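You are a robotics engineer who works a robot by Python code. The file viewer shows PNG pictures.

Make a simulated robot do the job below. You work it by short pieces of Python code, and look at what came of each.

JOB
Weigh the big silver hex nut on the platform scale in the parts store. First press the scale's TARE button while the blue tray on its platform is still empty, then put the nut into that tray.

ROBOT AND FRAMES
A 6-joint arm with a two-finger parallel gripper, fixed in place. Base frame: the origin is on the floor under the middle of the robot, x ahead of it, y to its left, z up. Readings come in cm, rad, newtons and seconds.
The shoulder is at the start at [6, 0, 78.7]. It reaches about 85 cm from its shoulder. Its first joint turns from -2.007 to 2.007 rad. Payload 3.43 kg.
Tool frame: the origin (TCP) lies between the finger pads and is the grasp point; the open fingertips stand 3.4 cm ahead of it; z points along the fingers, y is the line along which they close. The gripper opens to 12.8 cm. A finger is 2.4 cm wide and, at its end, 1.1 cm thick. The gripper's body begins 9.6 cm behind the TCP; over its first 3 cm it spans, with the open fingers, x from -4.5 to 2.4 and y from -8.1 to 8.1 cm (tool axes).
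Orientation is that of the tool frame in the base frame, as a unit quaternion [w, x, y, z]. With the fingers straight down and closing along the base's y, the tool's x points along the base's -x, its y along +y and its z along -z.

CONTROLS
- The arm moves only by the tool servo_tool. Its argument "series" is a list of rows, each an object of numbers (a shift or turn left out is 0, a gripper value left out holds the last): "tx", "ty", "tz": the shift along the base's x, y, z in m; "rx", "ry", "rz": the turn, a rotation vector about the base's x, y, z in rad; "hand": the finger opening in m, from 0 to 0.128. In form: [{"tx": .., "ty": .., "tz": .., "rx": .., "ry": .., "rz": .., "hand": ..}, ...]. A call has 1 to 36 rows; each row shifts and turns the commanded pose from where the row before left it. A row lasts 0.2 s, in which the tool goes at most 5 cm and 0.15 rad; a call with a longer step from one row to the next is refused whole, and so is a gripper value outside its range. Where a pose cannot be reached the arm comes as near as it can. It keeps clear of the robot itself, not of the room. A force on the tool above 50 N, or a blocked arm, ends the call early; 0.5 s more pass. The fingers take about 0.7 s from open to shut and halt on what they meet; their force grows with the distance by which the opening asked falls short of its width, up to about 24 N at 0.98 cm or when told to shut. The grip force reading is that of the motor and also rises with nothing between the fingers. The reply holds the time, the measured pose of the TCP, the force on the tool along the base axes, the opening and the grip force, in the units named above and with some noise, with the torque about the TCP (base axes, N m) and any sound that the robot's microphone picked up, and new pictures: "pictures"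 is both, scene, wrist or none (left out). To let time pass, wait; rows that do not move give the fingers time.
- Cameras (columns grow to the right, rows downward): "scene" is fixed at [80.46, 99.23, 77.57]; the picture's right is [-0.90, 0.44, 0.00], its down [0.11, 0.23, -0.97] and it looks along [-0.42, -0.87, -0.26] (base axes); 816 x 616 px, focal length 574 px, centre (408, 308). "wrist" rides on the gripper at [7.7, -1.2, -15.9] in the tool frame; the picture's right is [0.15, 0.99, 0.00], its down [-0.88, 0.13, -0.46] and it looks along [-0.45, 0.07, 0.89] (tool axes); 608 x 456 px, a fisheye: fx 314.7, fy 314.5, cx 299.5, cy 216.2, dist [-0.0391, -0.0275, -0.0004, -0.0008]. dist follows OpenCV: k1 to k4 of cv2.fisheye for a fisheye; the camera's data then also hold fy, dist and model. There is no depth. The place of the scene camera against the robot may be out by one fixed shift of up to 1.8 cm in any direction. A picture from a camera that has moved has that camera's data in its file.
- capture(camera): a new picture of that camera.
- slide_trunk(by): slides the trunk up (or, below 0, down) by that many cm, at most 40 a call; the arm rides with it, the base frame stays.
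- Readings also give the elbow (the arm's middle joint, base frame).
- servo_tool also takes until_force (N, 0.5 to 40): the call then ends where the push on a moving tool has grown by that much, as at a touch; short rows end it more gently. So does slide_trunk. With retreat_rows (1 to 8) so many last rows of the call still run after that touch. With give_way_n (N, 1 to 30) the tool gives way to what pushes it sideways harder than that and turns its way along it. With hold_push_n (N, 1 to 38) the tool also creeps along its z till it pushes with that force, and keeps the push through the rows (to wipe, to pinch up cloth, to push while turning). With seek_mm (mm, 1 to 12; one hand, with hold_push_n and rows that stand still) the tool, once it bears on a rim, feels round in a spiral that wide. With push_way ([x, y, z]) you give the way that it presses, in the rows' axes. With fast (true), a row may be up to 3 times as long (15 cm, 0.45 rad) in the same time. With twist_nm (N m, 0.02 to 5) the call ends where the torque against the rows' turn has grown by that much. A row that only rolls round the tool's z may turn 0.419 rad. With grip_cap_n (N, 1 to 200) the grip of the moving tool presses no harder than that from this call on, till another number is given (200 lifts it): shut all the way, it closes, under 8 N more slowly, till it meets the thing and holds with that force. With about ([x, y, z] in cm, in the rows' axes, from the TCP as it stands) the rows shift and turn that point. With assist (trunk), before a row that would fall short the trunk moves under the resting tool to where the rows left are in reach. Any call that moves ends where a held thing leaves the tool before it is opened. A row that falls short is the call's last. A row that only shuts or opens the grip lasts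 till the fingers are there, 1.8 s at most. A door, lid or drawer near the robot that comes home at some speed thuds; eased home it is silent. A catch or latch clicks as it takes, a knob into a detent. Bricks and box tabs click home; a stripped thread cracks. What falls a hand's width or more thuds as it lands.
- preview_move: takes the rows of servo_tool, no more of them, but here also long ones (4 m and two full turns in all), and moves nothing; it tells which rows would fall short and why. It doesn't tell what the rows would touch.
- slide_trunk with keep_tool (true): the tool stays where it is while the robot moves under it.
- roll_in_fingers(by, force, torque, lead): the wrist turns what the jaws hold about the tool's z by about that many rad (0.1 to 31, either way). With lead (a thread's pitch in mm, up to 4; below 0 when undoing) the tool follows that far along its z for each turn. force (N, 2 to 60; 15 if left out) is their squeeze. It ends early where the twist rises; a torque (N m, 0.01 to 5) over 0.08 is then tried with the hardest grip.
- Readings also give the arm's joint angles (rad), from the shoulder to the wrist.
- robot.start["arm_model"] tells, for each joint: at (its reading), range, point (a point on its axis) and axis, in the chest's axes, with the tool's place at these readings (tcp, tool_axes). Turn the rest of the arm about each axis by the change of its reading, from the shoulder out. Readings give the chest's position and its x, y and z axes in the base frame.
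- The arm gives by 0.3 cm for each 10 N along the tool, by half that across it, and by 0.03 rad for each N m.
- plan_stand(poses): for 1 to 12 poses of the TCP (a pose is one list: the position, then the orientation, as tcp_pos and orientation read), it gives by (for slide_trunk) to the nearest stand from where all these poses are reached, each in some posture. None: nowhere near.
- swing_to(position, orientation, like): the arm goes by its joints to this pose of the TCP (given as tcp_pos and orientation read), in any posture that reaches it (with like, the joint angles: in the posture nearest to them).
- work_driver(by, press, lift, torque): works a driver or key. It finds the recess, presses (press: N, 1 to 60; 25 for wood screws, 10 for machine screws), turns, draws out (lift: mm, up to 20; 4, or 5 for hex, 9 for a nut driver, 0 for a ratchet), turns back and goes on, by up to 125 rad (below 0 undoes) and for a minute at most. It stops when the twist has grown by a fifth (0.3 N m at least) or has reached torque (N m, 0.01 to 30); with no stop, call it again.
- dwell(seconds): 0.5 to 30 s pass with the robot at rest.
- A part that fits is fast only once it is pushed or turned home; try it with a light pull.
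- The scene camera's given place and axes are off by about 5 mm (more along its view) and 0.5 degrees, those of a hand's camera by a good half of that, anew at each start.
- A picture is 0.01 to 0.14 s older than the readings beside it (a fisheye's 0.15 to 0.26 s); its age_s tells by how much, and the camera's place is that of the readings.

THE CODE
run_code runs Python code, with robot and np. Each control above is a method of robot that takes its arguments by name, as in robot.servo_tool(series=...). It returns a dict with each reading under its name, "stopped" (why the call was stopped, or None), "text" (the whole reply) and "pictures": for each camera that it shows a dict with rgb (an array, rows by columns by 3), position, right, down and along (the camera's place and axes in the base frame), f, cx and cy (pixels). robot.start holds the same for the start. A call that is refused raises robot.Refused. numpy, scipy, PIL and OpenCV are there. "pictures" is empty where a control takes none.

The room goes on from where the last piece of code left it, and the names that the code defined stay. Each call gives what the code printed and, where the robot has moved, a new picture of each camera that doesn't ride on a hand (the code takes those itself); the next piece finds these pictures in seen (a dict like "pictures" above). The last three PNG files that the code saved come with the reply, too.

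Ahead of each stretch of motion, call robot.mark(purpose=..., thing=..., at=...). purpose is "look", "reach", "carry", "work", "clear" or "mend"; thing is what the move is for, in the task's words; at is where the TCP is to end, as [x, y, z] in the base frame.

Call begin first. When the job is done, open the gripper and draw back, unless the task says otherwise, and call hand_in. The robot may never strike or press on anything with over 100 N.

Request:
begin()

```text
The code runs in /workdir/runs/start0.
time: 0.0
tcp_pos: [38.58, -26.53, 91.89]
orientation: [0.0, 0.0, 1.0, 0.0]
ft_force: [0.1, 0.9, -0.3]
wrist_torque: [0.01, 0.04, 0.0]
grip_width: 12.8
finger_force: 0.0
joint angles: [0.684, 0.365, 0.0, 0.923, 0.0, 1.854, -0.684]
elbow: [16.73, -8.99, 105.3]
trunk travel left (down, up): [-46.7, 52.3]
chest position: [-0.08, 0.04, 78.64]
chest axes: [[1.0, 0.0002, 0.0], [-0.0002, 1.0, 0.0], [0.0, 0.0, 1.0]]
at 0 s; pictures: scene
```

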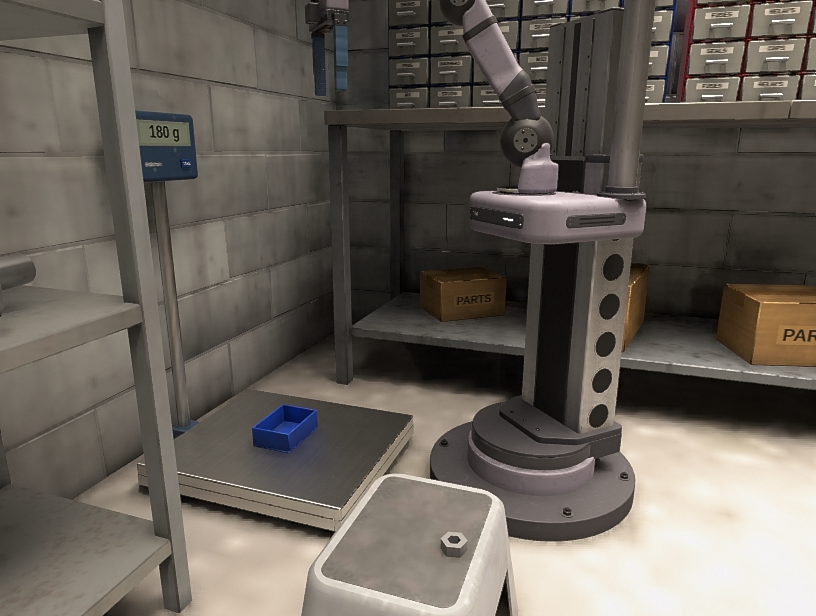

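```python
from PIL import Image
import cv2
print({k:(v if k!='pictures' else list(v)) for k,v in robot.start.items()})
s=robot.capture(camera='scene'); w=robot.capture(camera='wrist')
S=s['pictures']['scene']; W=w['pictures']['wrist']
print({k:v for k,v in S.items() if k!='rgb'});print({k:v for k,v in W.items() if k!='rgb'})
Image.fromarray(W['rgb']).resize((1216,912),Image.LANCZOS).save('w.png')
im=Image.fromarray(S['rgb'])
im.crop((110,90,230,210)).resize((960,960),Image.LANCZOS).save('a.png')
im.crop((230,380,530,616)).resize((1200,944),Image.LANCZOS).save('b.png')
```

```text
{'stopped': None, 'text': 'time: 0.0\ntcp_pos: [38.58, -26.53, 91.89]\norientation: [0.0, 0.0, 1.0, 0.0]\nft_force: [0.1, 0.9, -0.3]\nwrist_torque: [0.01, 0.04, 0.0]\ngrip_width: 12.8\nfinger_force: 0.0\njoint angles: [0.684, 0.365, 0.0, 0.923, 0.0, 1.854, -0.684]\nelbow: [16.73, -8.99, 105.3]\ntrunk travel left (down, up): [-46.7, 52.3]\nchest position: [-0.08, 0.04, 78.64]\nchest axes: [[1.0, 0.0002, 0.0], [-0.0002, 1.0, 0.0], [0.0, 0.0, 1.0]]', 'time': 0.0, 'tcp_pos': [38.58, -26.53, 91.89], 'orientation': [0.0, 0.0, 1.0, 0.0], 'ft_force': [0.1, 0.9, -0.3], 'wrist_torque': [0.01, 0.04, 0.0], 'grip_width': 12.8, 'finger_force': 0.0, 'joint angles': [0.684, 0.365, 0.0, 0.923, 0.0, 1.854, -0.684], 'elbow': [16.73, -8.99, 105.3], 'trunk travel left (down, up)': [-46.7, 52.3], 'chest position': [-0.08, 0.04, 78.64], 'chest axes': [[1.0, 0.0002, 0.0], [-0.0002, 1.0, 0.0], [0.0, 0.0, 1.0]], 'pictures': ['scene', 'wrist'], 'arm_model': {'at': [0.68417, 0.3646, 0.0, 0.92293, 0.0, 1.85389, -0.68434], 'range': [[-1.95477, 1.95477], [-0.31416, 2.70526], [0.0, 0.0], [0.03491, 2.56563], [-2.86234, 2.86234], [-2.00713, 2.00713], [-3.00197, 3.00197]], 'point': [[6.0, 0.0, -10.0], [6.0, 0.0, 0.0], [8.46, -2.01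, 8.32], [16.74, -8.76, 26.5], [23.2, -14.03, 32.57], [38.53, -26.53, 38.33], [38.53, -26.53, 31.33]], 'axis': [[0.0, 0.0, -1.0], [0.632, 0.775, 0.0], [0.0, 0.0, 0.0], [0.632, 0.775, 0.0], [0.7441, -0.6068, 0.2794], [0.632, 0.775, 0.0], [0.0, -0.0001, -1.0]], 'slides': [False, False, False, False, False, False, False], 'tcp': [38.53, -26.53, 13.23], 'tool_axes': [[-1.0, -0.0001, 0.0], [-0.0001, 1.0, -0.0001], [0.0, -0.0001, -1.0]]}}
{'position': array([80.46, 99.23, 77.57]), 'right': array([-0.8988,  0.4385,  0.    ]), 'down': array([ 0.1138,  0.2332, -0.9658]), 'along': array([-0.4234, -0.868 , -0.2595]), 'f': 574.5, 'cx': 408.0, 'cy': 308.0, 'age_s': 0.084}
{'position': array([ 30.99, -27.48, 107.67]), 'right': array([-1.455e-01,  9.894e-01, -2.000e-04]), 'down': array([0.8809, 0.1296, 0.4553]), 'along': array([ 0.4505,  0.0661, -0.8903]), 'f': 314.7, 'cx': 299.5, 'cy': 216.2, 'fy': 314.5, 'dist': array([-0.0391, -0.0275, -0.0004, -0.0008]), 'model': 'fisheye', 'age_s': 0.206}
at 0 s; pictures: w.png, a.png, b.png
```

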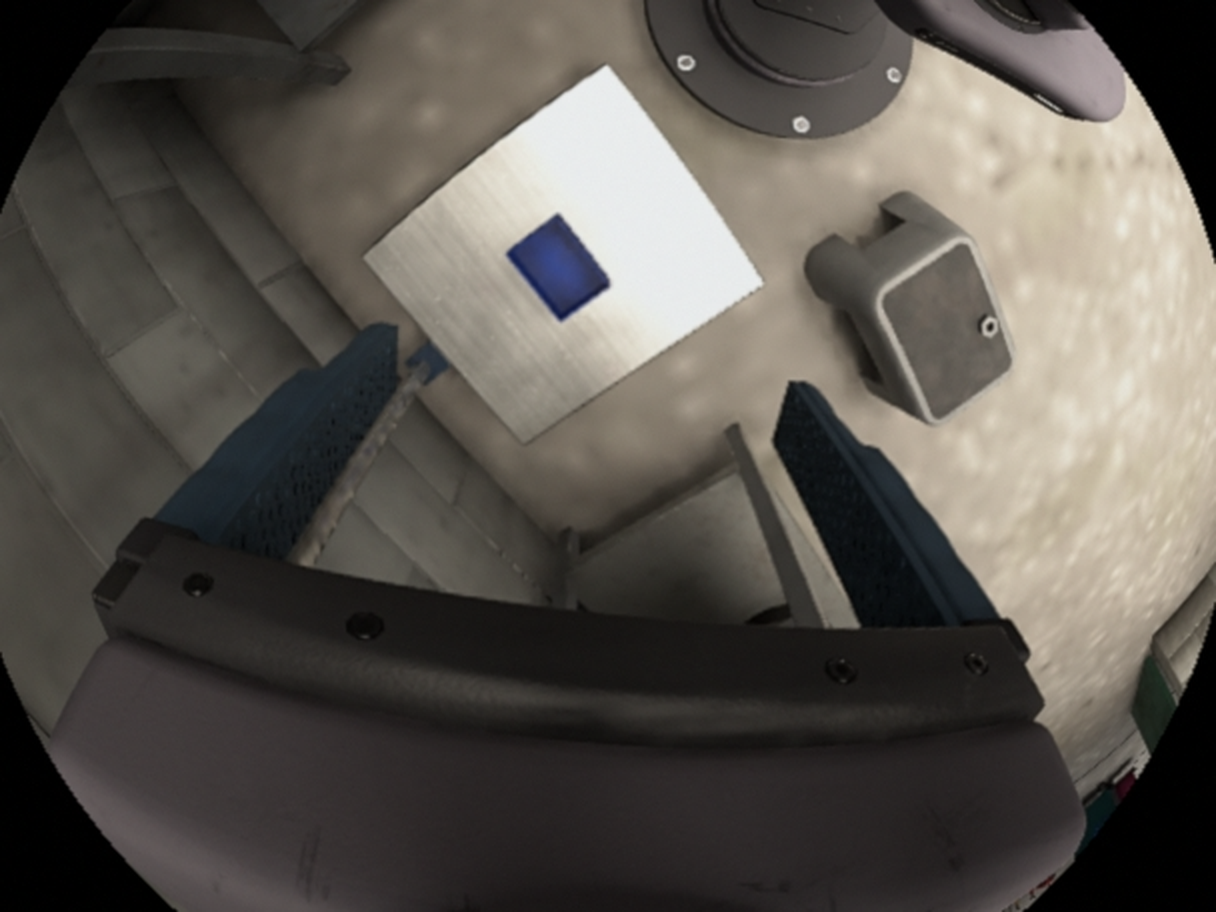

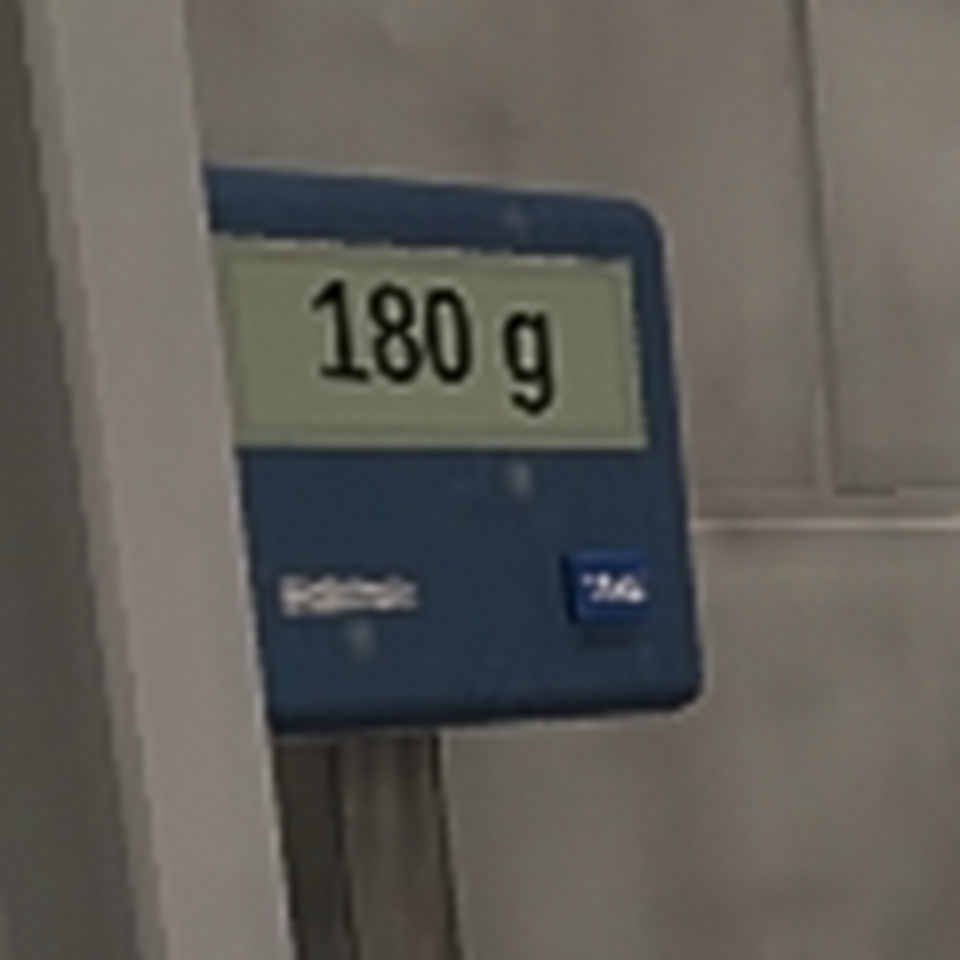

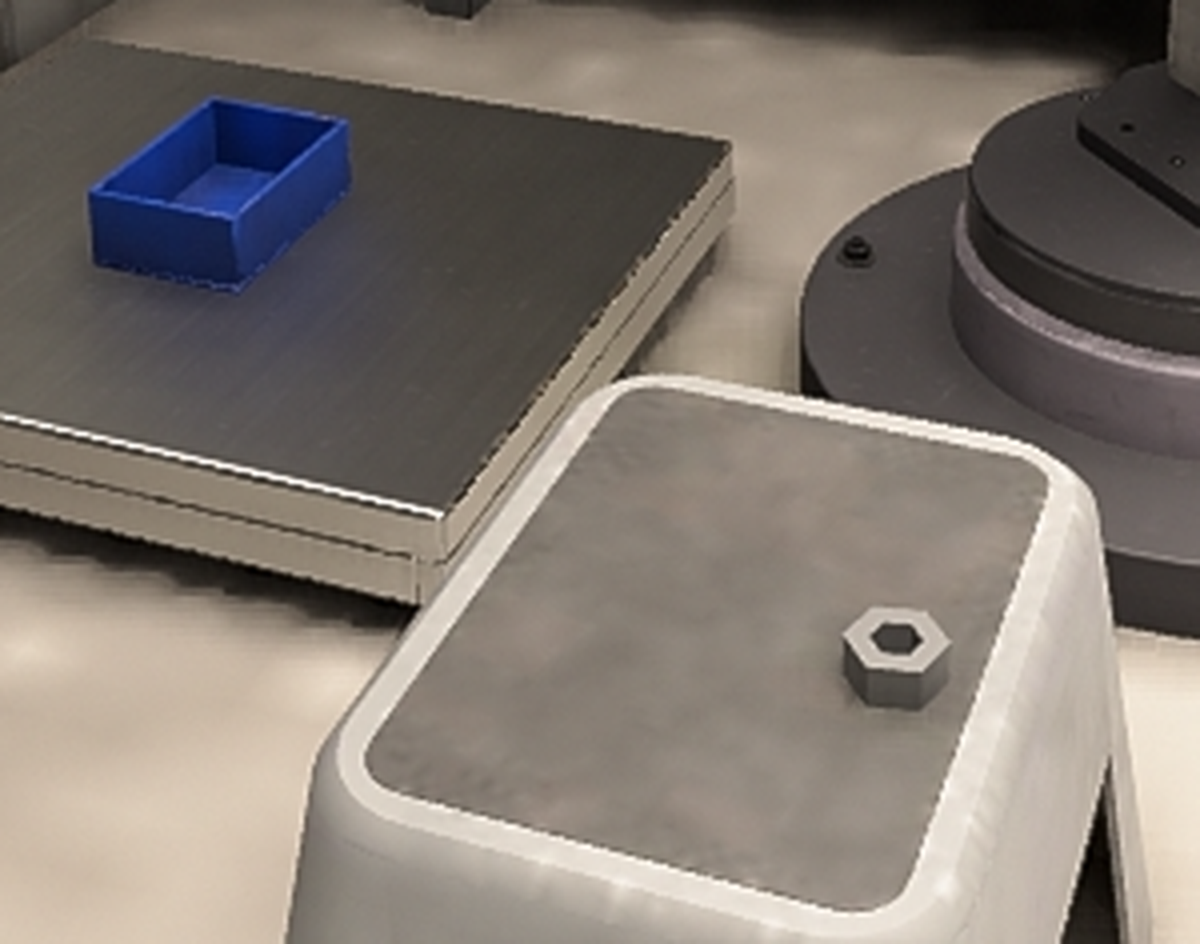

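```python
from scipy.spatial.transform import Rotation as Rot
np.set_printoptions(precision=3,suppress=True)
def ray(P,u,v):
    if P.get('model')=='fisheye':
        K=np.array([[P['f'],0,P['cx']],[0,P['fy'],P['cy']],[0,0,1]])
        xd=(u-P['cx'])/P['f'];yd=(v-P['cy'])/P['fy'];td=np.hypot(xd,yd);t=td;k=P['dist']
        for i in range(30): t=td/(1+k[0]*t**2+k[1]*t**4+k[2]*t**6+k[3]*t**8)
        d=np.array([xd/td*np.sin(t),yd/td*np.sin(t),np.cos(t)])
    else: d=np.array([(u-P['cx'])/P['f'],(v-P['cy'])/P['f'],1])
    d=d[0]*np.array(P['right'])+d[1]*np.array(P['down'])+d[2]*np.array(P['along'])
    return np.array(P['position']),d/np.linalg.norm(d)
def proj(P,X):
    d=np.array(X)-P['position'];x,y,z=d@P['right'],d@P['down'],d@P['along']
    if P.get('model')=='fisheye':
        r=np.hypot(x,y);t=np.arctan2(r,z);k=P['dist'];td=t*(1+k[0]*t**2+k[1]*t**4+k[2]*t**6+k[3]*t**8)
        return np.array([P['cx']+P['f']*td*x/r,P['cy']+P['fy']*td*y/r])
    return np.array([P['cx']+P['f']*x/z,P['cy']+P['f']*y/z])
def tri(*rs):
    A=0;b=0
    for o,d in rs:
        M=np.eye(3)-np.outer(d,d);A=A+M;b=b+M@o
    X=np.linalg.solve(A,b)
    return X,[round(float(np.linalg.norm(np.cross(X-o,d))),2) for o,d in rs]
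def atz(r,z): o,d=r;return o+d*(z-o[2])/d[2]
S0,W0=S,W
pairs={'nut':((454,539.5),(989/2,326/2)),
'plat_near':((340.5,509),(764/2,284/2)),
'plat_robot':((412.5,415.5),(608/2,64/2)),
'plat_far':((251,390),(363/2,259/2)),
'plat_left':((138,463),(526/2,443/2)),
'tray_near':((288.5,434.5),(610/2,283/2)),
'tray_robot':((317,410),(558/2,212/2)),
'tray_far':((283,404.5),(506/2,254/2)),
'tray_left':((252.5,428),(561/2,322/2)),
'bolt':((567,512),(894/2,75/2)),
'bolt2':((444,442),(686/2,63/2)),
'leg':((178,609),(733/2,428/2)),
'polebase':((184,427),(420/2,368/2)),
}
for k,(a,b) in pairs.items(): print(k,*tri(ray(S,*a),ray(W,*b)))
print(proj(S,[38.58,-26.53+6.9,91.89-3.4]),proj(S,[38.58,-26.53-6.9,91.89-3.4]))
o,d=ray(S,186.3,163.5)
for t in range(120,170,5): print(t,o+d*t)
im.resize((1632,1232),Image.LANCZOS).save('a.png')
```

```text
nut [44.277 38.555 24.422] [0.64, 0.64]
plat_near [49.225  2.856  9.088] [0.7, 0.7]
plat_robot [ 18.067 -27.629   9.617] [0.75, 0.75]
plat_far [ 53.595 -63.051  10.293] [0.63, 0.63]
plat_left [ 84.406 -32.679   9.774] [0.08, 0.08]
tray_near [ 52.468 -22.496  14.391] [0.35, 0.35]
tray_robot [ 42.661 -31.713  14.682] [0.31, 0.31]
tray_far [ 49.813 -38.57   14.87 ] [0.48, 0.48]
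tray_left [ 59.517 -29.016  14.704] [0.45, 0.45]
bolt [ 6.543 20.4    6.028] [0.9, 0.9]
bolt2 [ 15.227 -15.621   6.808] [0.86, 0.86]
leg [80.289  6.127  0.357] [0.25, 0.25]
polebase [ 73.288 -52.897   7.256] [0.47, 0.47]
[337.551  98.621] [317.308 103.69 ]
120 [ 68.997 -20.208  75.763]
125 [ 68.519 -25.184  75.688]
130 [ 68.042 -30.161  75.612]
135 [ 67.564 -35.137  75.537]
140 [ 67.087 -40.114  75.462]
145 [ 66.609 -45.09   75.387]
150 [ 66.131 -50.067  75.311]
155 [ 65.654 -55.044  75.236]
160 [ 65.176 -60.02   75.161]
165 [ 64.698 -64.997  75.085]
at 0 s; pictures: a.png
```

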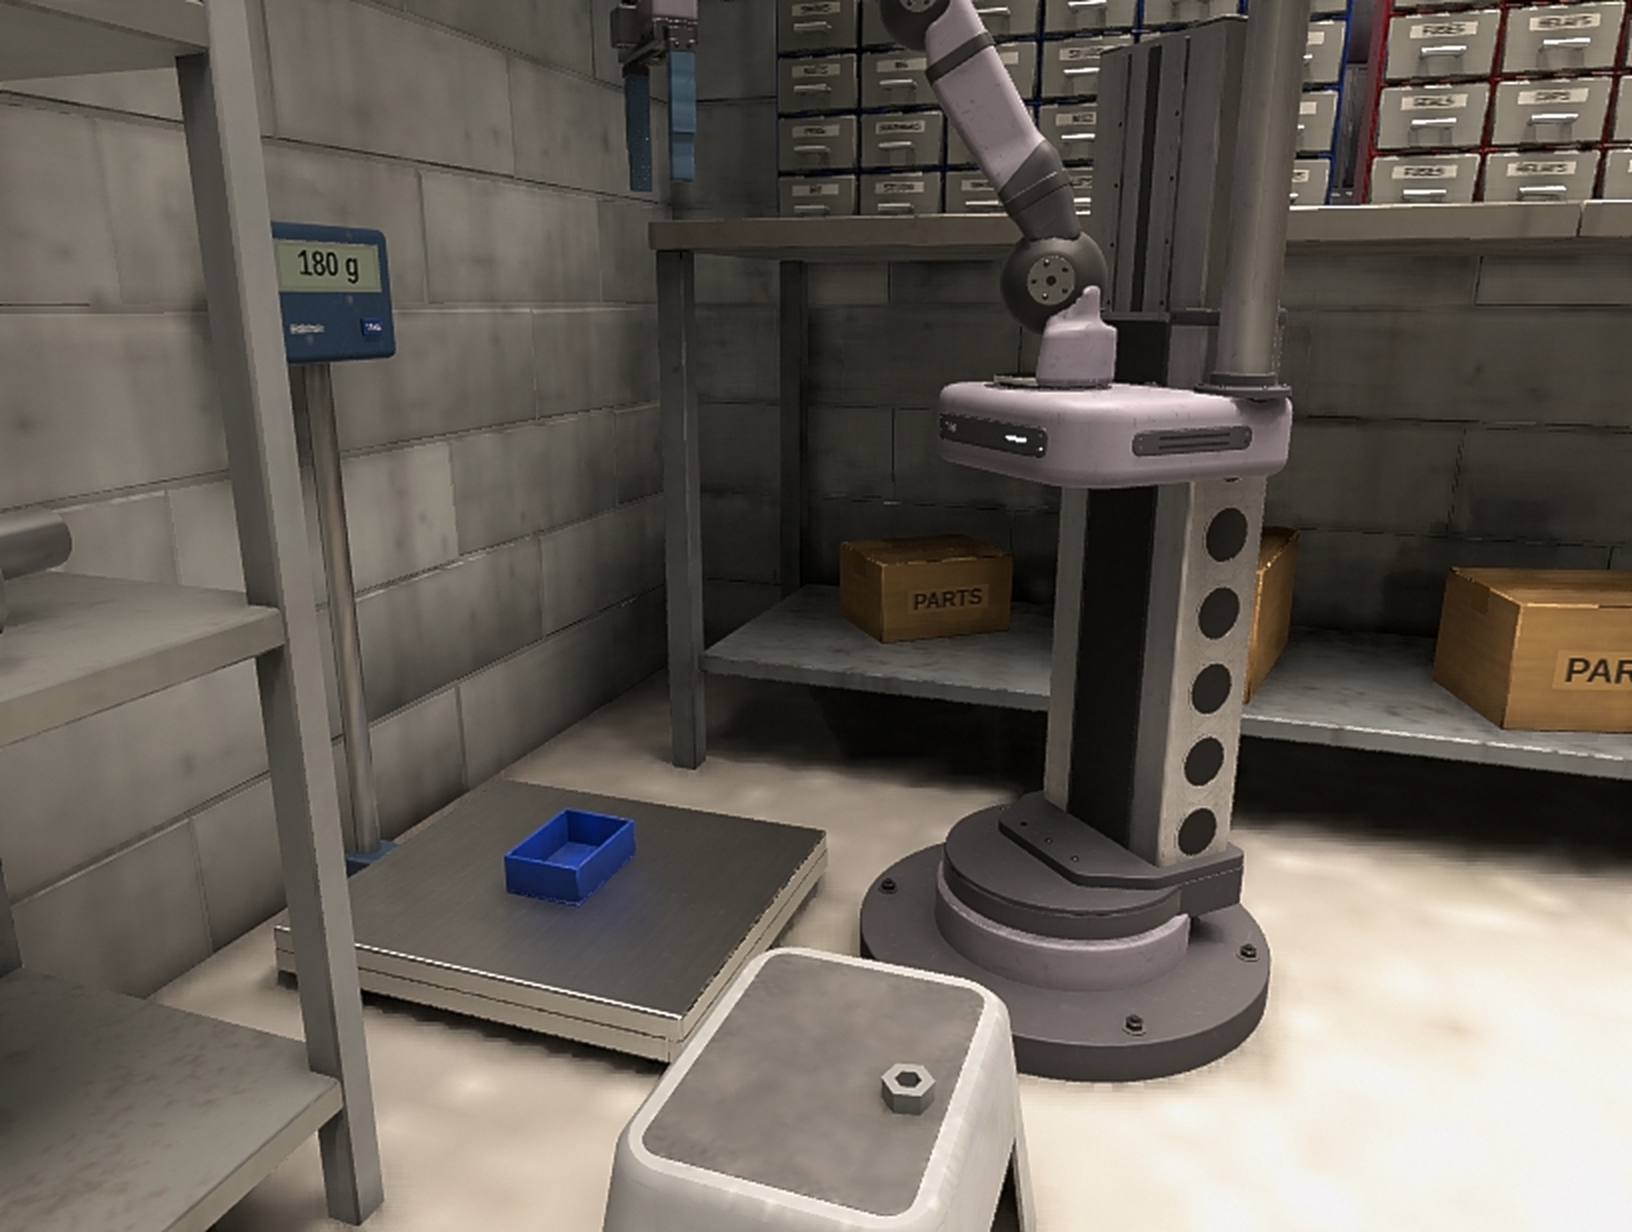

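```python
from scipy.optimize import least_squares
AM=robot.start['arm_model']
def fk(q,chest=np.array([0,0,78.66])):
    p=np.array(AM['tcp'],float);R=np.array(AM['tool_axes']).T
    for i in range(6,-1,-1):
        ax=np.array(AM['axis'][i],float)
        if not ax.any(): continue
        r=Rot.from_rotvec(ax/np.linalg.norm(ax)*(q[i]-AM['at'][i])).as_matrix();c=np.array(AM['point'][i])
        p=c+r@(p-c);R=r@R
    return p+chest,Rot.from_matrix(R)
def q2R(q): return Rot.from_quat([q[1],q[2],q[3],q[0]])
def R2q(R): x,y,z,w=R.as_quat();return [float(w),float(x),float(y),float(z)]
DOWN=q2R([0,0,1,0])
def ori(az,up,roll=0): # up: 0 = fingers down, pi/2 = level ; roll about tool z
    return Rot.from_euler('z',az)*Rot.from_euler('y',-up)*DOWN*Rot.from_euler('z',roll)
def cyl(r,az,z): return np.array([6+r*np.cos(az),r*np.sin(az),z])
def tocyl(p): return np.hypot(p[0]-6,p[1]),np.arctan2(p[1],p[0]-6),p[2]
def mkrows(poses,hands=None):
    rows=[]
    for i in range(1,len(poses)):
        d=(poses[i][0]-poses[i-1][0])/100;rv=(poses[i][1]*poses[i-1][1].inv()).as_rotvec()
        r=dict(tx=float(d[0]),ty=float(d[1]),tz=float(d[2]),rx=float(rv[0]),ry=float(rv[1]),rz=float(rv[2]))
        if hands is not None and hands[i-1] is not None: r['hand']=float(hands[i-1])
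        rows.append(r)
    return rows
def chk(rows): print(len(rows),'rows; max step',max(np.linalg.norm([r.get(k,0) for k in('tx','ty','tz')]) for r in rows),max(np.linalg.norm([r.get(k,0) for k in('rx','ry','rz')]) for r in rows))
def adj(P,x):
    Q=dict(P);r=Rot.from_rotvec(x[3:6]);Q['position']=P['position']+x[:3]
    for k in('right','down','along'):Q[k]=r.apply(P[k])
    return Q
ims=[robot.capture(camera='scene')['pictures']['scene']['rgb'].astype(float) for i in range(6)]
av=Image.fromarray(np.mean(ims,0).astype('uint8'))
av.crop((290,0,390,110)).resize((1000,1100),Image.BICUBIC).save('a.png')
keys=[k for k in pairs if k not in('leg','polebase')]
known=[([38.58,-26.53+6.95,88.49],(341.3,90.3)),([38.58,-26.53-6.95,88.49],(320.6,95.5))]
def res(x):
    Sa=adj(S0,x[:6]);Wa=adj(W0,x[6:12]);e=[]
    for i,k in enumerate(keys):
        X=x[12+3*i:15+3*i];e+=list((proj(Sa,X)-pairs[k][0])/0.8)+list((proj(Wa,X)-pairs[k][1])/0.8)
        if k.startswith('bolt'): pass
    for X,uv in known: e+=list((proj(Sa,X)-uv)/0.8)
    e+=list(x[:3]/1.1)+list(x[3:6]/0.007)+list(x[6:9]/0.3)+list(x[9:12]/0.005)
    return e
x0=np.r_[np.zeros(12),np.concatenate([tri(ray(S0,*pairs[k][0]),ray(W0,*pairs[k][1]))[0] for k in keys])]
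so=least_squares(res,x0);print(so.cost,so.x[:12])
for i,k in enumerate(keys):print(k,so.x[12+3*i:15+3*i])
Sa=adj(S0,so.x[:6]);Wa=adj(W0,so.x[6:12])
print('pole',tri(ray(Sa,*pairs['polebase'][0]),ray(Wa,*pairs['polebase'][1])))
o,d=ray(Sa,186.5,163.5)
for t in range(145,165,3): print(t,o+d*t,tocyl(o+d*t))
```

```text
4.242308017157917 [ 0.358 -0.339 -1.056  0.003 -0.004  0.003 -0.064  0.035  0.041  0.002
  0.001 -0.   ]
nut [44.814 39.134 23.649]
plat_near [49.708  3.319  7.861]
plat_robot [ 18.345 -27.703   7.928]
plat_far [ 54.208 -63.729   8.196]
plat_left [ 85.294 -32.614   8.277]
tray_near [ 53.1   -22.35   12.843]
tray_robot [ 43.216 -31.763  12.977]
tray_far [ 50.398 -38.721  13.091]
tray_left [ 60.165 -28.942  13.093]
bolt [ 6.879 20.668  4.949]
bolt2 [ 15.499 -15.54    5.278]
pole (array([ 74.129, -53.231,   5.399]), [0.18, 0.18])
145 [ 67.371 -45.458  73.788] (np.float64(76.37357972454062), np.float64(-0.6375296027917516), np.float64(73.7879573153186))
148 [ 67.093 -48.445  73.732] (np.float64(77.96985820351722), np.float64(-0.6704390949262523), np.float64(73.7315487434736))
151 [ 66.815 -51.432  73.675] (np.float64(79.6471439083565), np.float64(-0.7019955206327848), np.float64(73.6751401716286))
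154 [ 66.537 -54.418  73.619] (np.float64(81.40042944227237), np.float64(-0.7322216060220492), np.float64(73.61873159978359))
157 [ 66.259 -57.405  73.562] (np.float64(83.22491171614612), np.float64(-0.7611479271531825), np.float64(73.56232302793859))
160 [ 65.98  -60.391  73.506] (np.float64(85.116012495184), np.float64(-0.7888111933501706), np.float64(73.50591445609359))
163 [ 65.702 -63.378  73.45 ] (np.float64(87.06939113228232), np.float64(-0.8152527188028645), np.float64(73.4495058842486))
at 0 s; pictures: a.png
```

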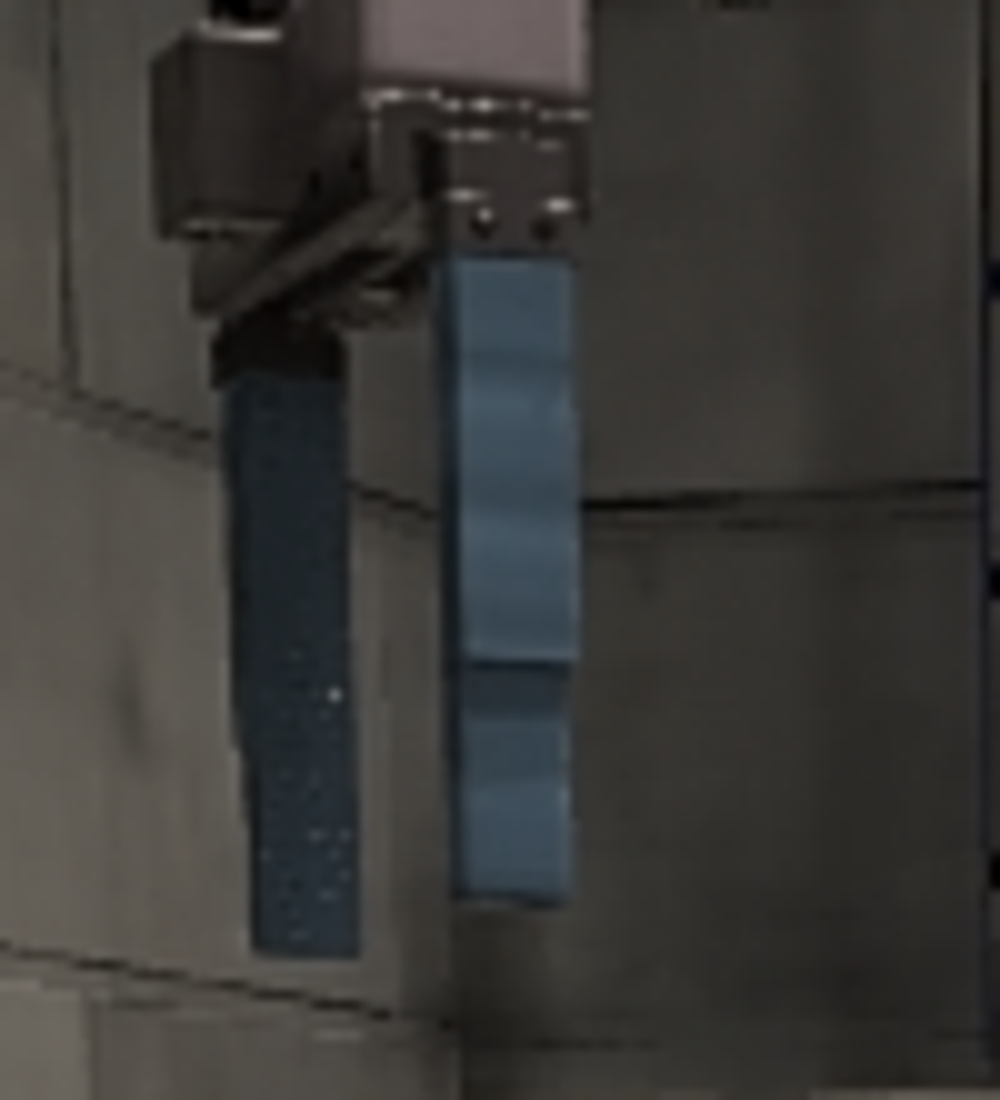

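```python
def ease(n,a=0.25):
    t=(np.arange(n)+0.5)/n;v=np.minimum(1,np.minimum(t,1-t)/a);return np.r_[0,np.cumsum(v)/v.sum()]
p0=np.array(robot.start['tcp_pos']);r0,az0,z0=tocyl(p0)
az1=np.radians(-42);r1=66.5;z1=73.6
print(R2q(ori(az0,0,az0)))
ss=ease(17)
poses=[(cyl(r0+(r1-r0)*s,az0+(az1-az0)*s,z0+(z1-z0)*s),ori(az0+(az1-az0)*s,np.pi/2*s,az0*(1-s))) for s in ss]
rows=mkrows(poses,[max(0,0.128*(1-(i+1)/10)) for i in range(17)]);chk(rows)
pv=robot.preview_move(series=rows+[dict(tx=0.13*np.cos(az1),ty=0.13*np.sin(az1))]);print(pv['text'])
print(robot.plan_stand(poses=[[44.8,39.1,25.3]+R2q(ori(0.78,0)),[51.7,-30.4,12.3]+R2q(ori(-0.6,0)),[51.7,-30.4,30]+R2q(ori(-0.6,0))])['text'])
def ik(p,R,q0,cz=78.66):
    idx=[0,1,3,4,5,6]
    def f(x):
        q=np.zeros(7);q[idx]=x;pp,RR=fk(q,np.array([0,0,cz]));return np.r_[pp-p,30*(RR*R.inv()).as_rotvec(),0.01*(x-np.array(q0)[idx])]
    s=least_squares(f,np.array(q0)[idx]);q=np.zeros(7);q[idx]=s.x;return q,s.cost
q=AM['at']
for p,R in poses:
    q,c=ik(p,R,q);print(q,round(c,3))
```

```text
[0.0, 0.0, 1.0, 0.0]
17 rows; max step 0.02406312735299393 0.13572000981058227
every row is in reach
by: -30.0
[ 0.683  0.367  0.     0.92   0.     1.855 -0.684] 0.0
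[ 0.684  0.357  0.     0.941  0.     1.829 -0.677] 0.0
[ 0.685  0.328  0.     1.003  0.     1.753 -0.658] 0.0
[ 0.688  0.283  0.     1.101  0.     1.627 -0.627] 0.0
[ 0.691  0.228  0.     1.232  0.     1.45  -0.583] 0.0
[ 0.695  0.174  0.     1.381  0.     1.232 -0.529] 0.0
[ 0.699  0.134  0.     1.519  0.     1.01  -0.476] 0.0
[ 0.702  0.111  0.     1.647  0.     0.783 -0.422] 0.0
[ 0.706  0.108  0.     1.761  0.     0.549 -0.369] 0.0
[ 0.71   0.128  0.     1.858  0.     0.309 -0.315] 0.0
[ 0.714  0.175  0.     1.934  0.001  0.063 -0.263] 0.0
[ 0.718  0.249  0.     1.984 -0.    -0.185 -0.208] 0.0
[ 0.722  0.351  0.     2.003 -0.    -0.429 -0.154] 0.0
[ 0.726  0.476  0.     1.987 -0.    -0.661 -0.101] 0.0
[ 0.729  0.593  0.     1.945 -0.    -0.837 -0.057] 0.0
[ 0.731  0.682  0.     1.898 -0.    -0.951 -0.025] 0.0
[ 0.733  0.737  0.     1.863 -0.    -1.015 -0.006] 0.0
[ 0.733  0.756  0.     1.85  -0.    -1.035 -0.   ] 0.0
at 0 s; pictures: scene
```

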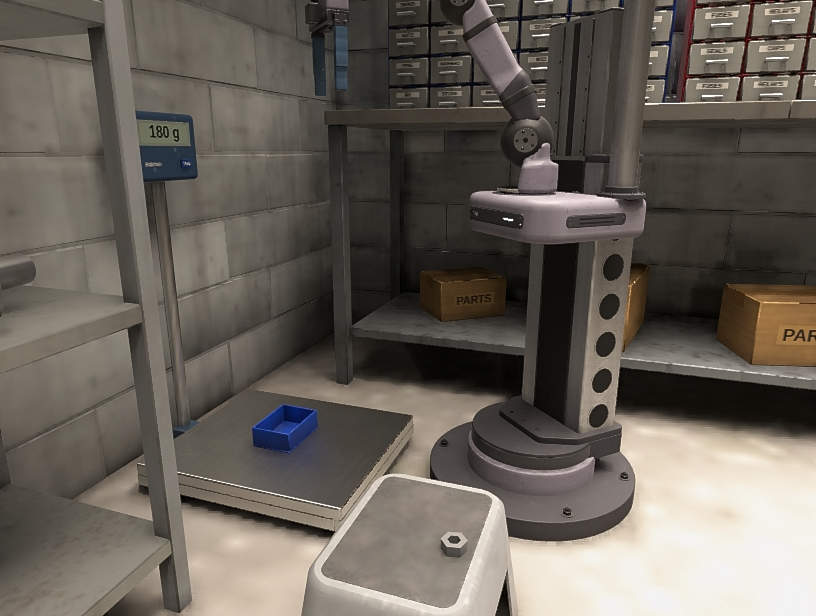

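```python
robot.mark(purpose='reach',thing="the scale's TARE button",at=[float(v) for v in poses[-1][0]])
r=robot.servo_tool(series=rows);print(r['text']);cmd=poses[-1]
def snap(cam,n=4):
    Ps=[robot.capture(camera=cam)['pictures'][cam] for i in range(n)];P=dict(Ps[-1]);P['rgb']=np.mean([p['rgb'].astype(float) for p in Ps[1:]],0).astype('uint8');return P
W1=snap('wrist');S1=snap('scene')
Image.fromarray(W1['rgb']).resize((1216,912),Image.LANCZOS).save('w.png')
Image.fromarray(S1['rgb']).crop((120,90,360,230)).resize((1440,840),Image.BICUBIC).save('a.png')
print({k:v for k,v in W1.items() if k!='rgb'},proj(W1,[66.5,-54.6,73.6]))
```

```text
time: 3.8
tcp_pos: [55.23, -44.45, 73.51]
orientation: [0.66, 0.253, 0.66, -0.253]
ft_force: [-0.4, -0.7, -0.1]
wrist_torque: [0.01, 0.04, -0.04]
grip_width: 0.03
finger_force: 19.0
joint angles: [0.735, 0.756, 0.0, 1.852, -0.003, -1.038, 0.002]
elbow: [22.79, -15.46, 97.71]
joints allow a turn about the tool's z of: [2.967, -2.967]
trunk travel left (down, up): [-46.7, 52.3]
chest position: [-0.07, 0.03, 78.64]
chest axes: [[1.0, 0.0, -0.0001], [0.0, 1.0, 0.0001], [0.0001, -0.0001, 1.0]]
{'position': array([ 42.86, -34.68,  65.82]), 'right': array([ 0.661,  0.736, -0.145]), 'down': array([-0.255,  0.402,  0.879]), 'along': array([ 0.706, -0.544,  0.453]), 'f': 314.7, 'cx': 299.5, 'cy': 216.2, 'fy': 314.5, 'dist': array([-0.039, -0.028, -0.   , -0.001]), 'model': 'fisheye', 'age_s': 0.207} [297.811 144.858]
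at 4 s; pictures: scene, w.png, a.png
```

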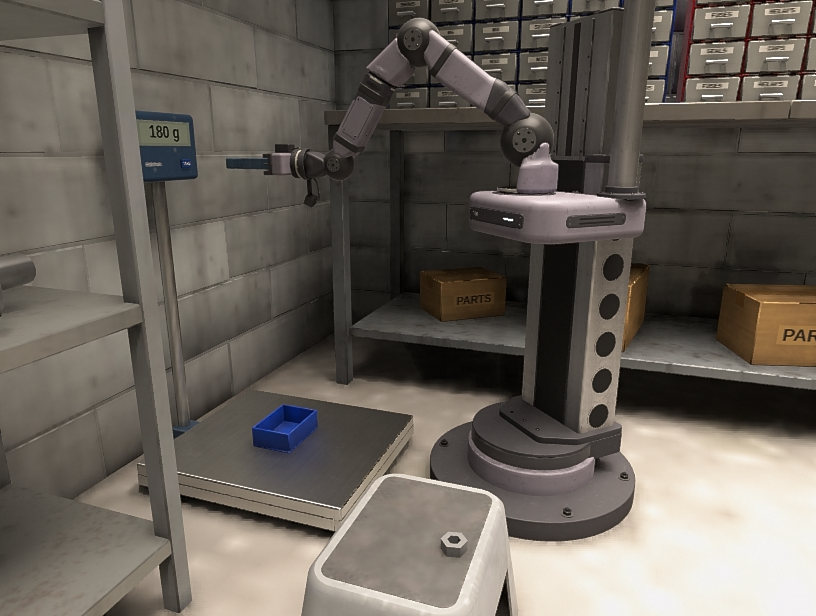

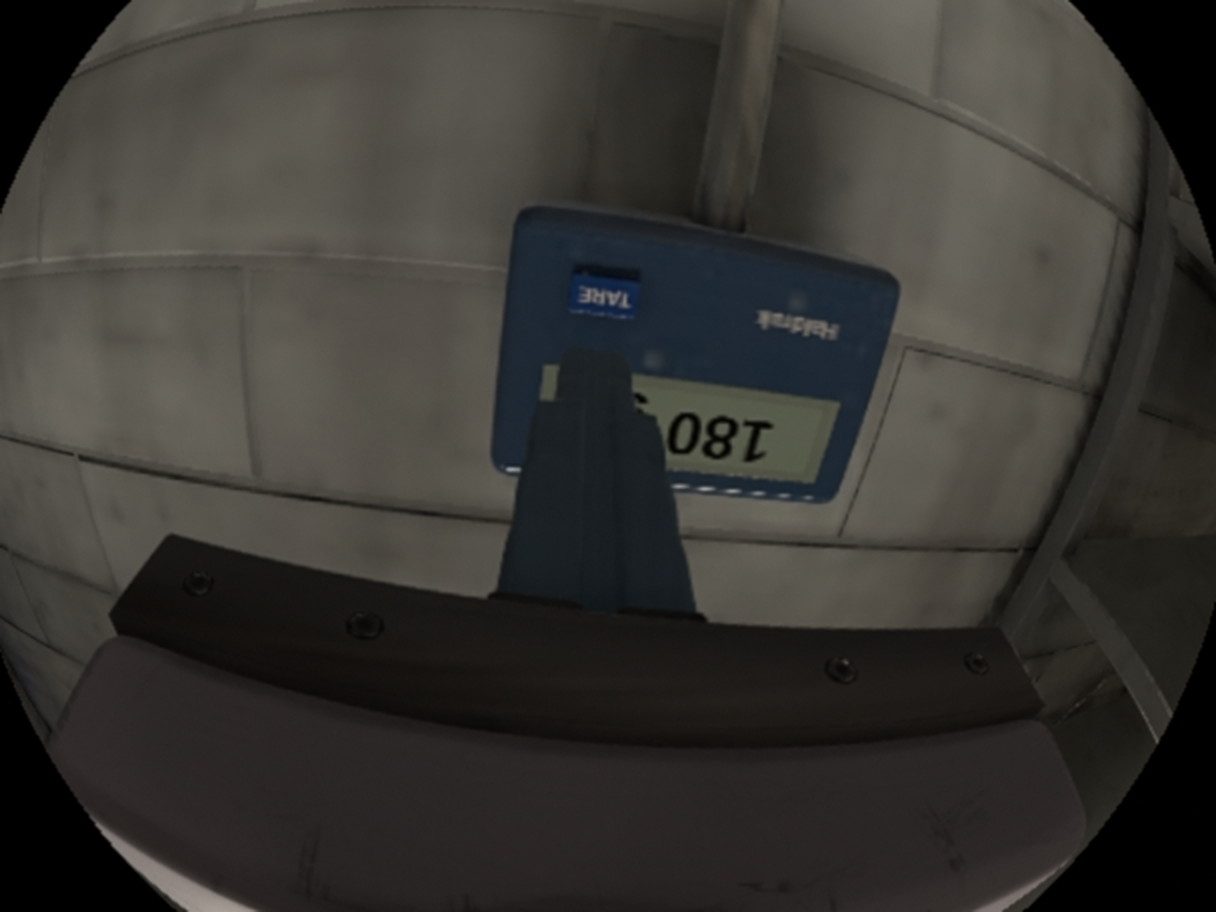

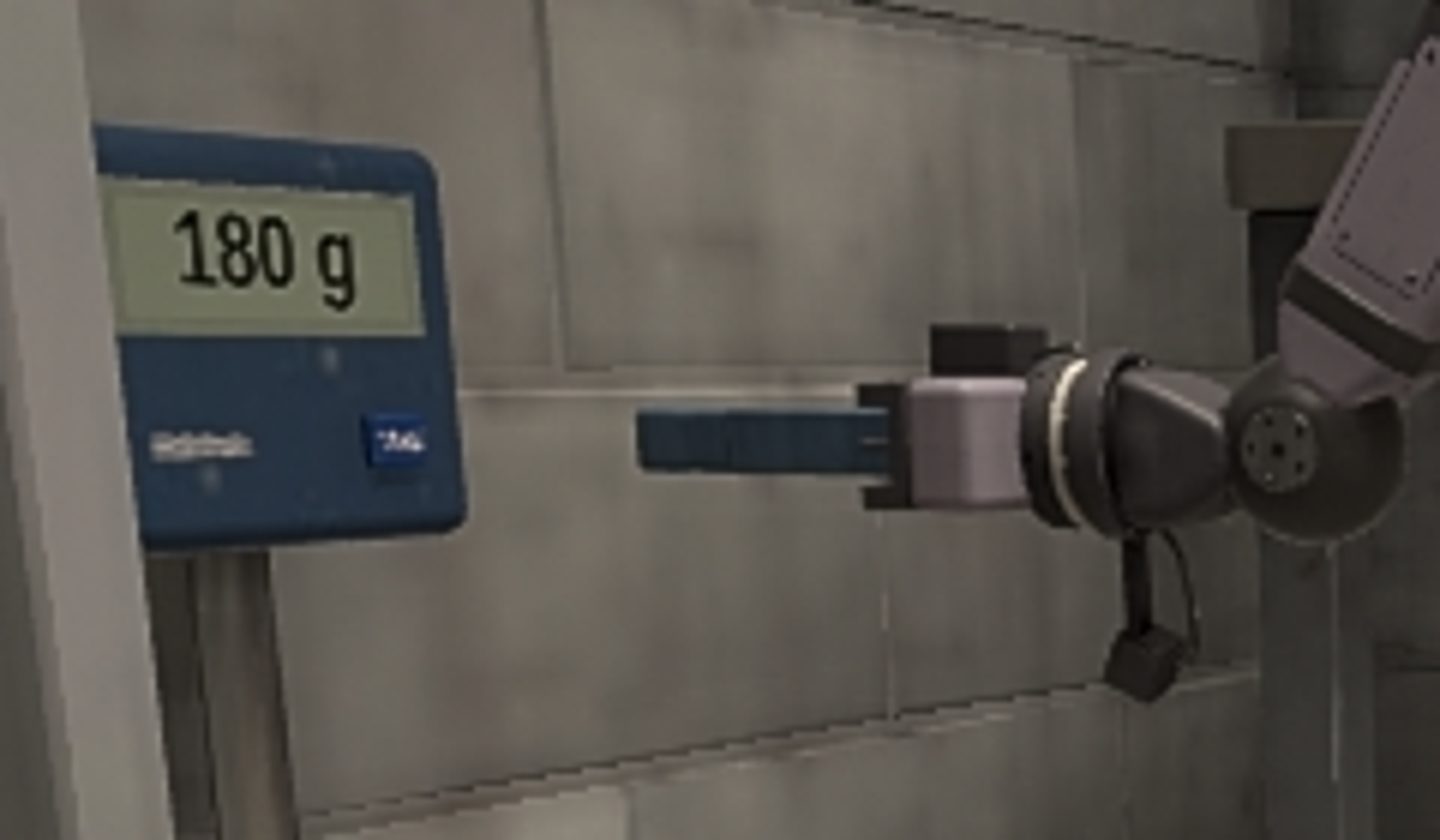

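```python
B,e=tri(ray(Sa,186.3,163.3),ray(W1,604/2,297/2));print(B,e)
p=np.array(r['tcp_pos']);R=q2R(r['orientation'])
print('in tool',R.inv().apply(B-p))
for t in([1.2,0,3.4],[1.2,-1.1,3.4],[1.2,1.1,3.4]): print(2*proj(W1,p+R.apply(t)),(proj(Sa,p+R.apply(t))-[120,90])*6)
print(tri(ray(Sa,120+425/6,90+337/6),ray(W1,543/2,365/2)),tri(ray(Sa,120+202/6,90+445/6),ray(W1,797/2,326/2)))
print(cmd[0])
```

```text
[ 66.587 -54.041  73.752] [0.08, 0.08]
in tool [-0.242  0.458 14.858]
[600.228 341.15 ] [655.758 475.996]
[566.208 336.556] [671.273 475.154]
[634.046 345.918] [640.01  476.852]
(array([ 64.924, -56.027,  77.815]), [0.13, 0.13]) (array([ 74.233, -46.719,  73.778]), [0.09, 0.09])
[ 55.419 -44.497  73.6  ]
at 4 s; pictures: none, as the robot has not moved
```

```python
def line(c,p1,n,R1=None):
    R1=c[1] if R1 is None else R1;rv=(R1*c[1].inv()).as_rotvec()
    return [(c[0]+(np.array(p1)-c[0])*s,Rot.from_rotvec(rv*s)*c[1]) for s in ease(n)]
nrm=np.array([np.cos(np.radians(-44)),np.sin(np.radians(-44)),0])
Bt=p+R.apply([-0.1,0.55,14.85-3.4])   # TCP at touch
d=Bt-1.2*nrm-p
poses=line(cmd,cmd[0]+d,6);rows=mkrows(poses);chk(rows)
robot.mark(purpose='reach',thing="the scale's TARE button",at=[float(v) for v in p+d])
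r=robot.servo_tool(series=rows);print(r['text'])
if not r['stopped'] and np.linalg.norm(r['ft_force'])<3:
    robot.mark(purpose='work',thing="the scale's TARE button",at=[float(v) for v in Bt+0.4*nrm])
    rows=[dict(tx=0.0015*nrm[0],ty=0.0015*nrm[1]) for i in range(20)]+[dict(tx=-s*nrm[0],ty=-s*nrm[1]) for s in(0.006,0.014,0.02,0.015)]
    r=robot.servo_tool(series=rows,until_force=5,retreat_rows=4);print(r['text'])
W2=snap('wrist');S2=snap('scene')
Image.fromarray(W2['rgb']).resize((1216,912),Image.LANCZOS).save('w.png')
Image.fromarray(S2['rgb']).crop((120,90,360,230)).resize((1440,840),Image.BICUBIC).save('a.png')
```

```text
6 rows; max step 0.022003702654697803 0.0
time: 5.5
tcp_pos: [63.2, -50.96, 73.66]
orientation: [0.66, 0.253, 0.66, -0.253]
ft_force: [0.1, 0.4, 0.2]
wrist_torque: [0.02, -0.01, 0.01]
grip_width: 0.03
finger_force: 19.2
joint angles: [0.724, 1.002, 0.0, 1.314, 0.01, -0.745, -0.009]
elbow: [25.98, -17.74, 91.7]
joints allow a turn about the tool's z of: [2.967, -2.967]
trunk travel left (down, up): [-46.7, 52.3]
chest position: [-0.08, 0.04, 78.64]
chest axes: [[1.0, 0.0, 0.0], [0.0, 1.0, -0.0001], [0.0, 0.0001, 1.0]]
time: 9.2
tcp_pos: [60.15, -47.81, 73.68]
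orientation: [0.66, 0.253, 0.66, -0.253]
ft_force: [0.2, -0.1, 0.6]
wrist_torque: [0.0, 0.0, 0.04]
grip_width: 0.03
finger_force: 18.9
joint angles: [0.721, 0.881, 0.0, 1.569, 0.014, -0.881, -0.01]
elbow: [24.67, -16.51, 94.61]
joints allow a turn about the tool's z of: [2.967, -2.967]
a touch in row 10; it went on from row 21
trunk travel left (down, up): [-46.7, 52.3]
chest position: [-0.08, 0.04, 78.64]
chest axes: [[1.0, 0.0, 0.0], [0.0, 1.0, 0.0], [0.0, 0.0, 1.0]]
heard: click
at 9 s; pictures: scene, w.png, a.png
```

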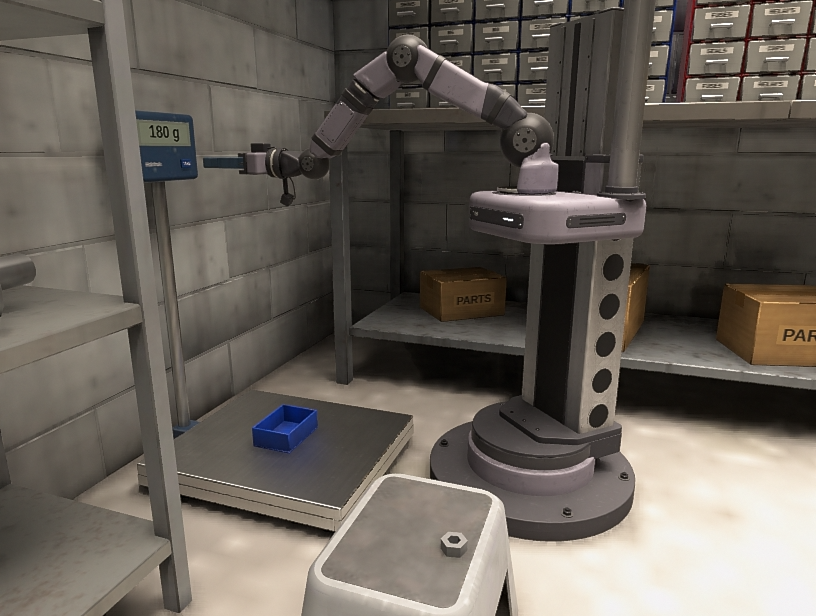

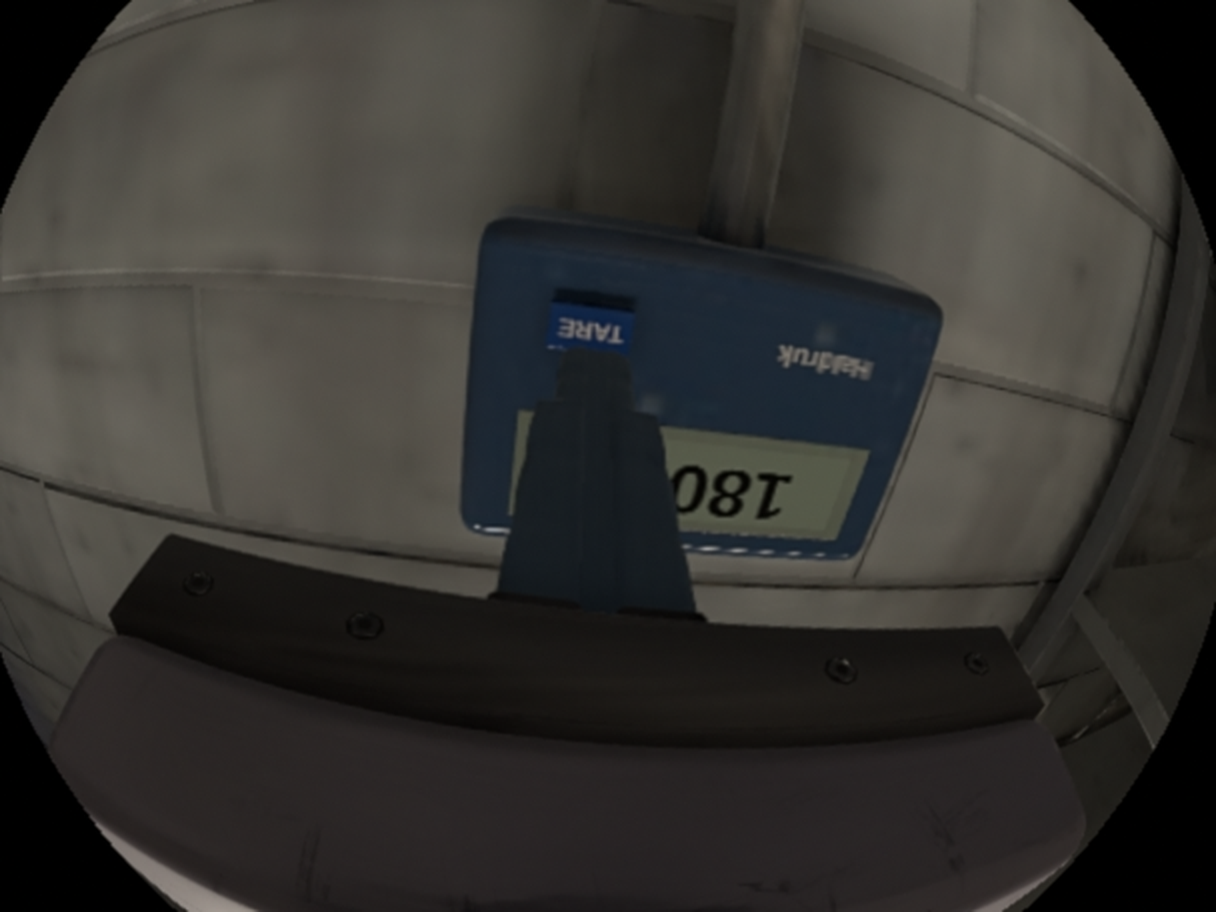

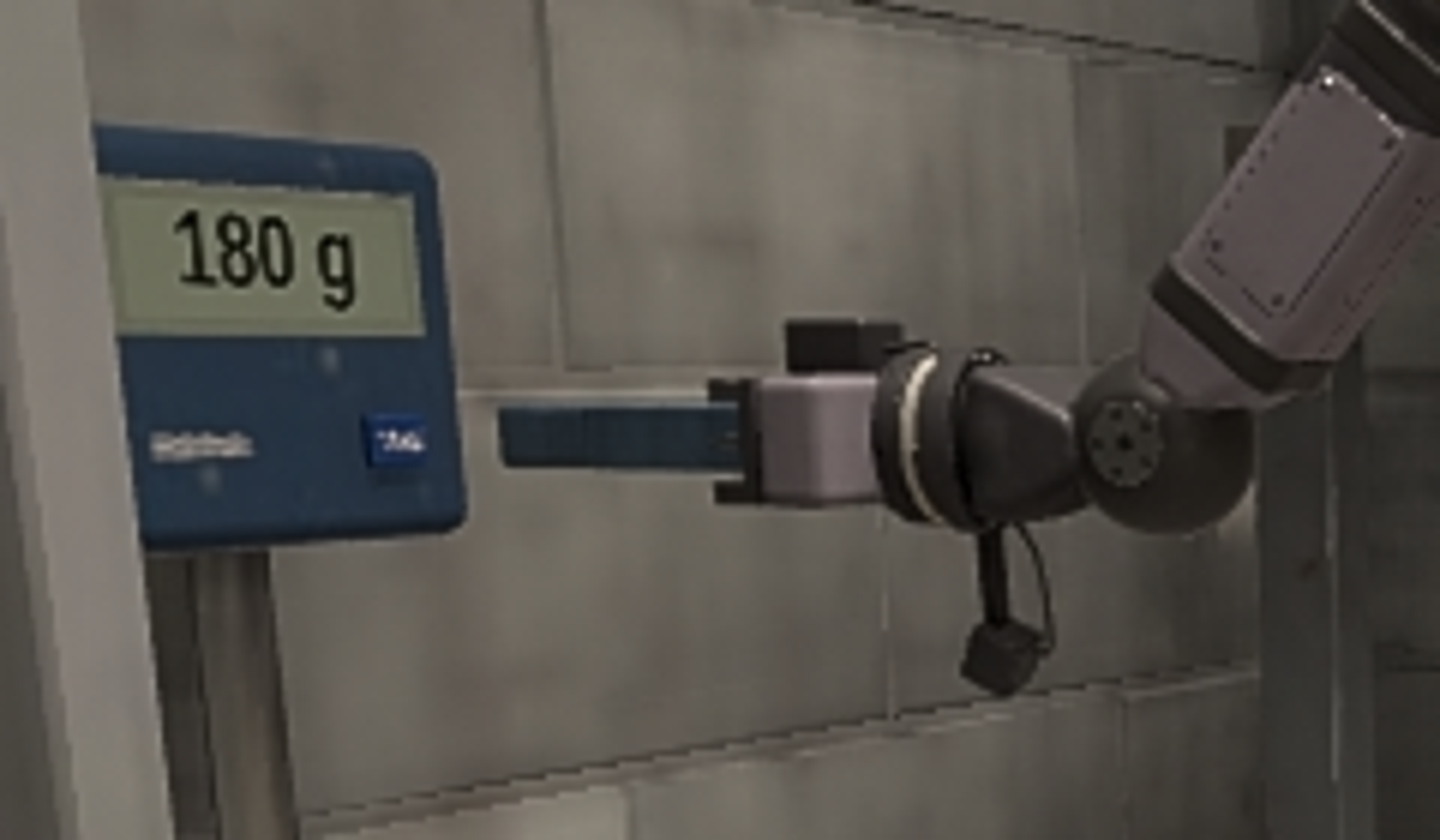

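```python
r=robot.dwell(seconds=2);print(r['text'])
S2=snap('scene')
Image.fromarray(S2['rgb']).crop((120,90,360,230)).resize((1440,840),Image.BICUBIC).save('a.png')
print(tri(ray(Sa,186.3,163.3),ray(W2,591/2,329/2)),tri(ray(W1,302,148.5),ray(W2,591/2,329/2)))
print(np.array(r['tcp_pos'])+5.5*nrm,Bt,(np.array(r['tcp_pos'])+5.5*nrm-Bt)@nrm)
```

```text
time: 11.2
tcp_pos: [60.17, -47.84, 73.66]
orientation: [0.66, 0.253, 0.66, -0.252]
ft_force: [0.0, -0.3, 0.8]
mean force: [0.04, -0.09, 0.02]
wrist_torque: [-0.02, 0.01, -0.01]
grip_width: 0.03
finger_force: 19.1
joint angles: [0.721, 0.883, 0.0, 1.567, 0.014, -0.88, -0.01]
elbow: [25.02, -16.75, 94.77]
trunk travel left (down, up): [-46.7, 52.3]
chest position: [-0.08, 0.04, 78.64]
chest axes: [[1.0, 0.0, 0.0], [0.0, 1.0, 0.0], [0.0, 0.0, 1.0]]
(array([ 66.603, -53.904,  73.733]), [0.06, 0.06]) (array([ 67.22 , -54.51 ,  74.056]), [0.05, 0.05])
[ 64.126 -51.661  73.66 ] [ 64.114 -51.695  73.61 ] -0.014516556209383939
at 11 s; pictures: scene, a.png
```

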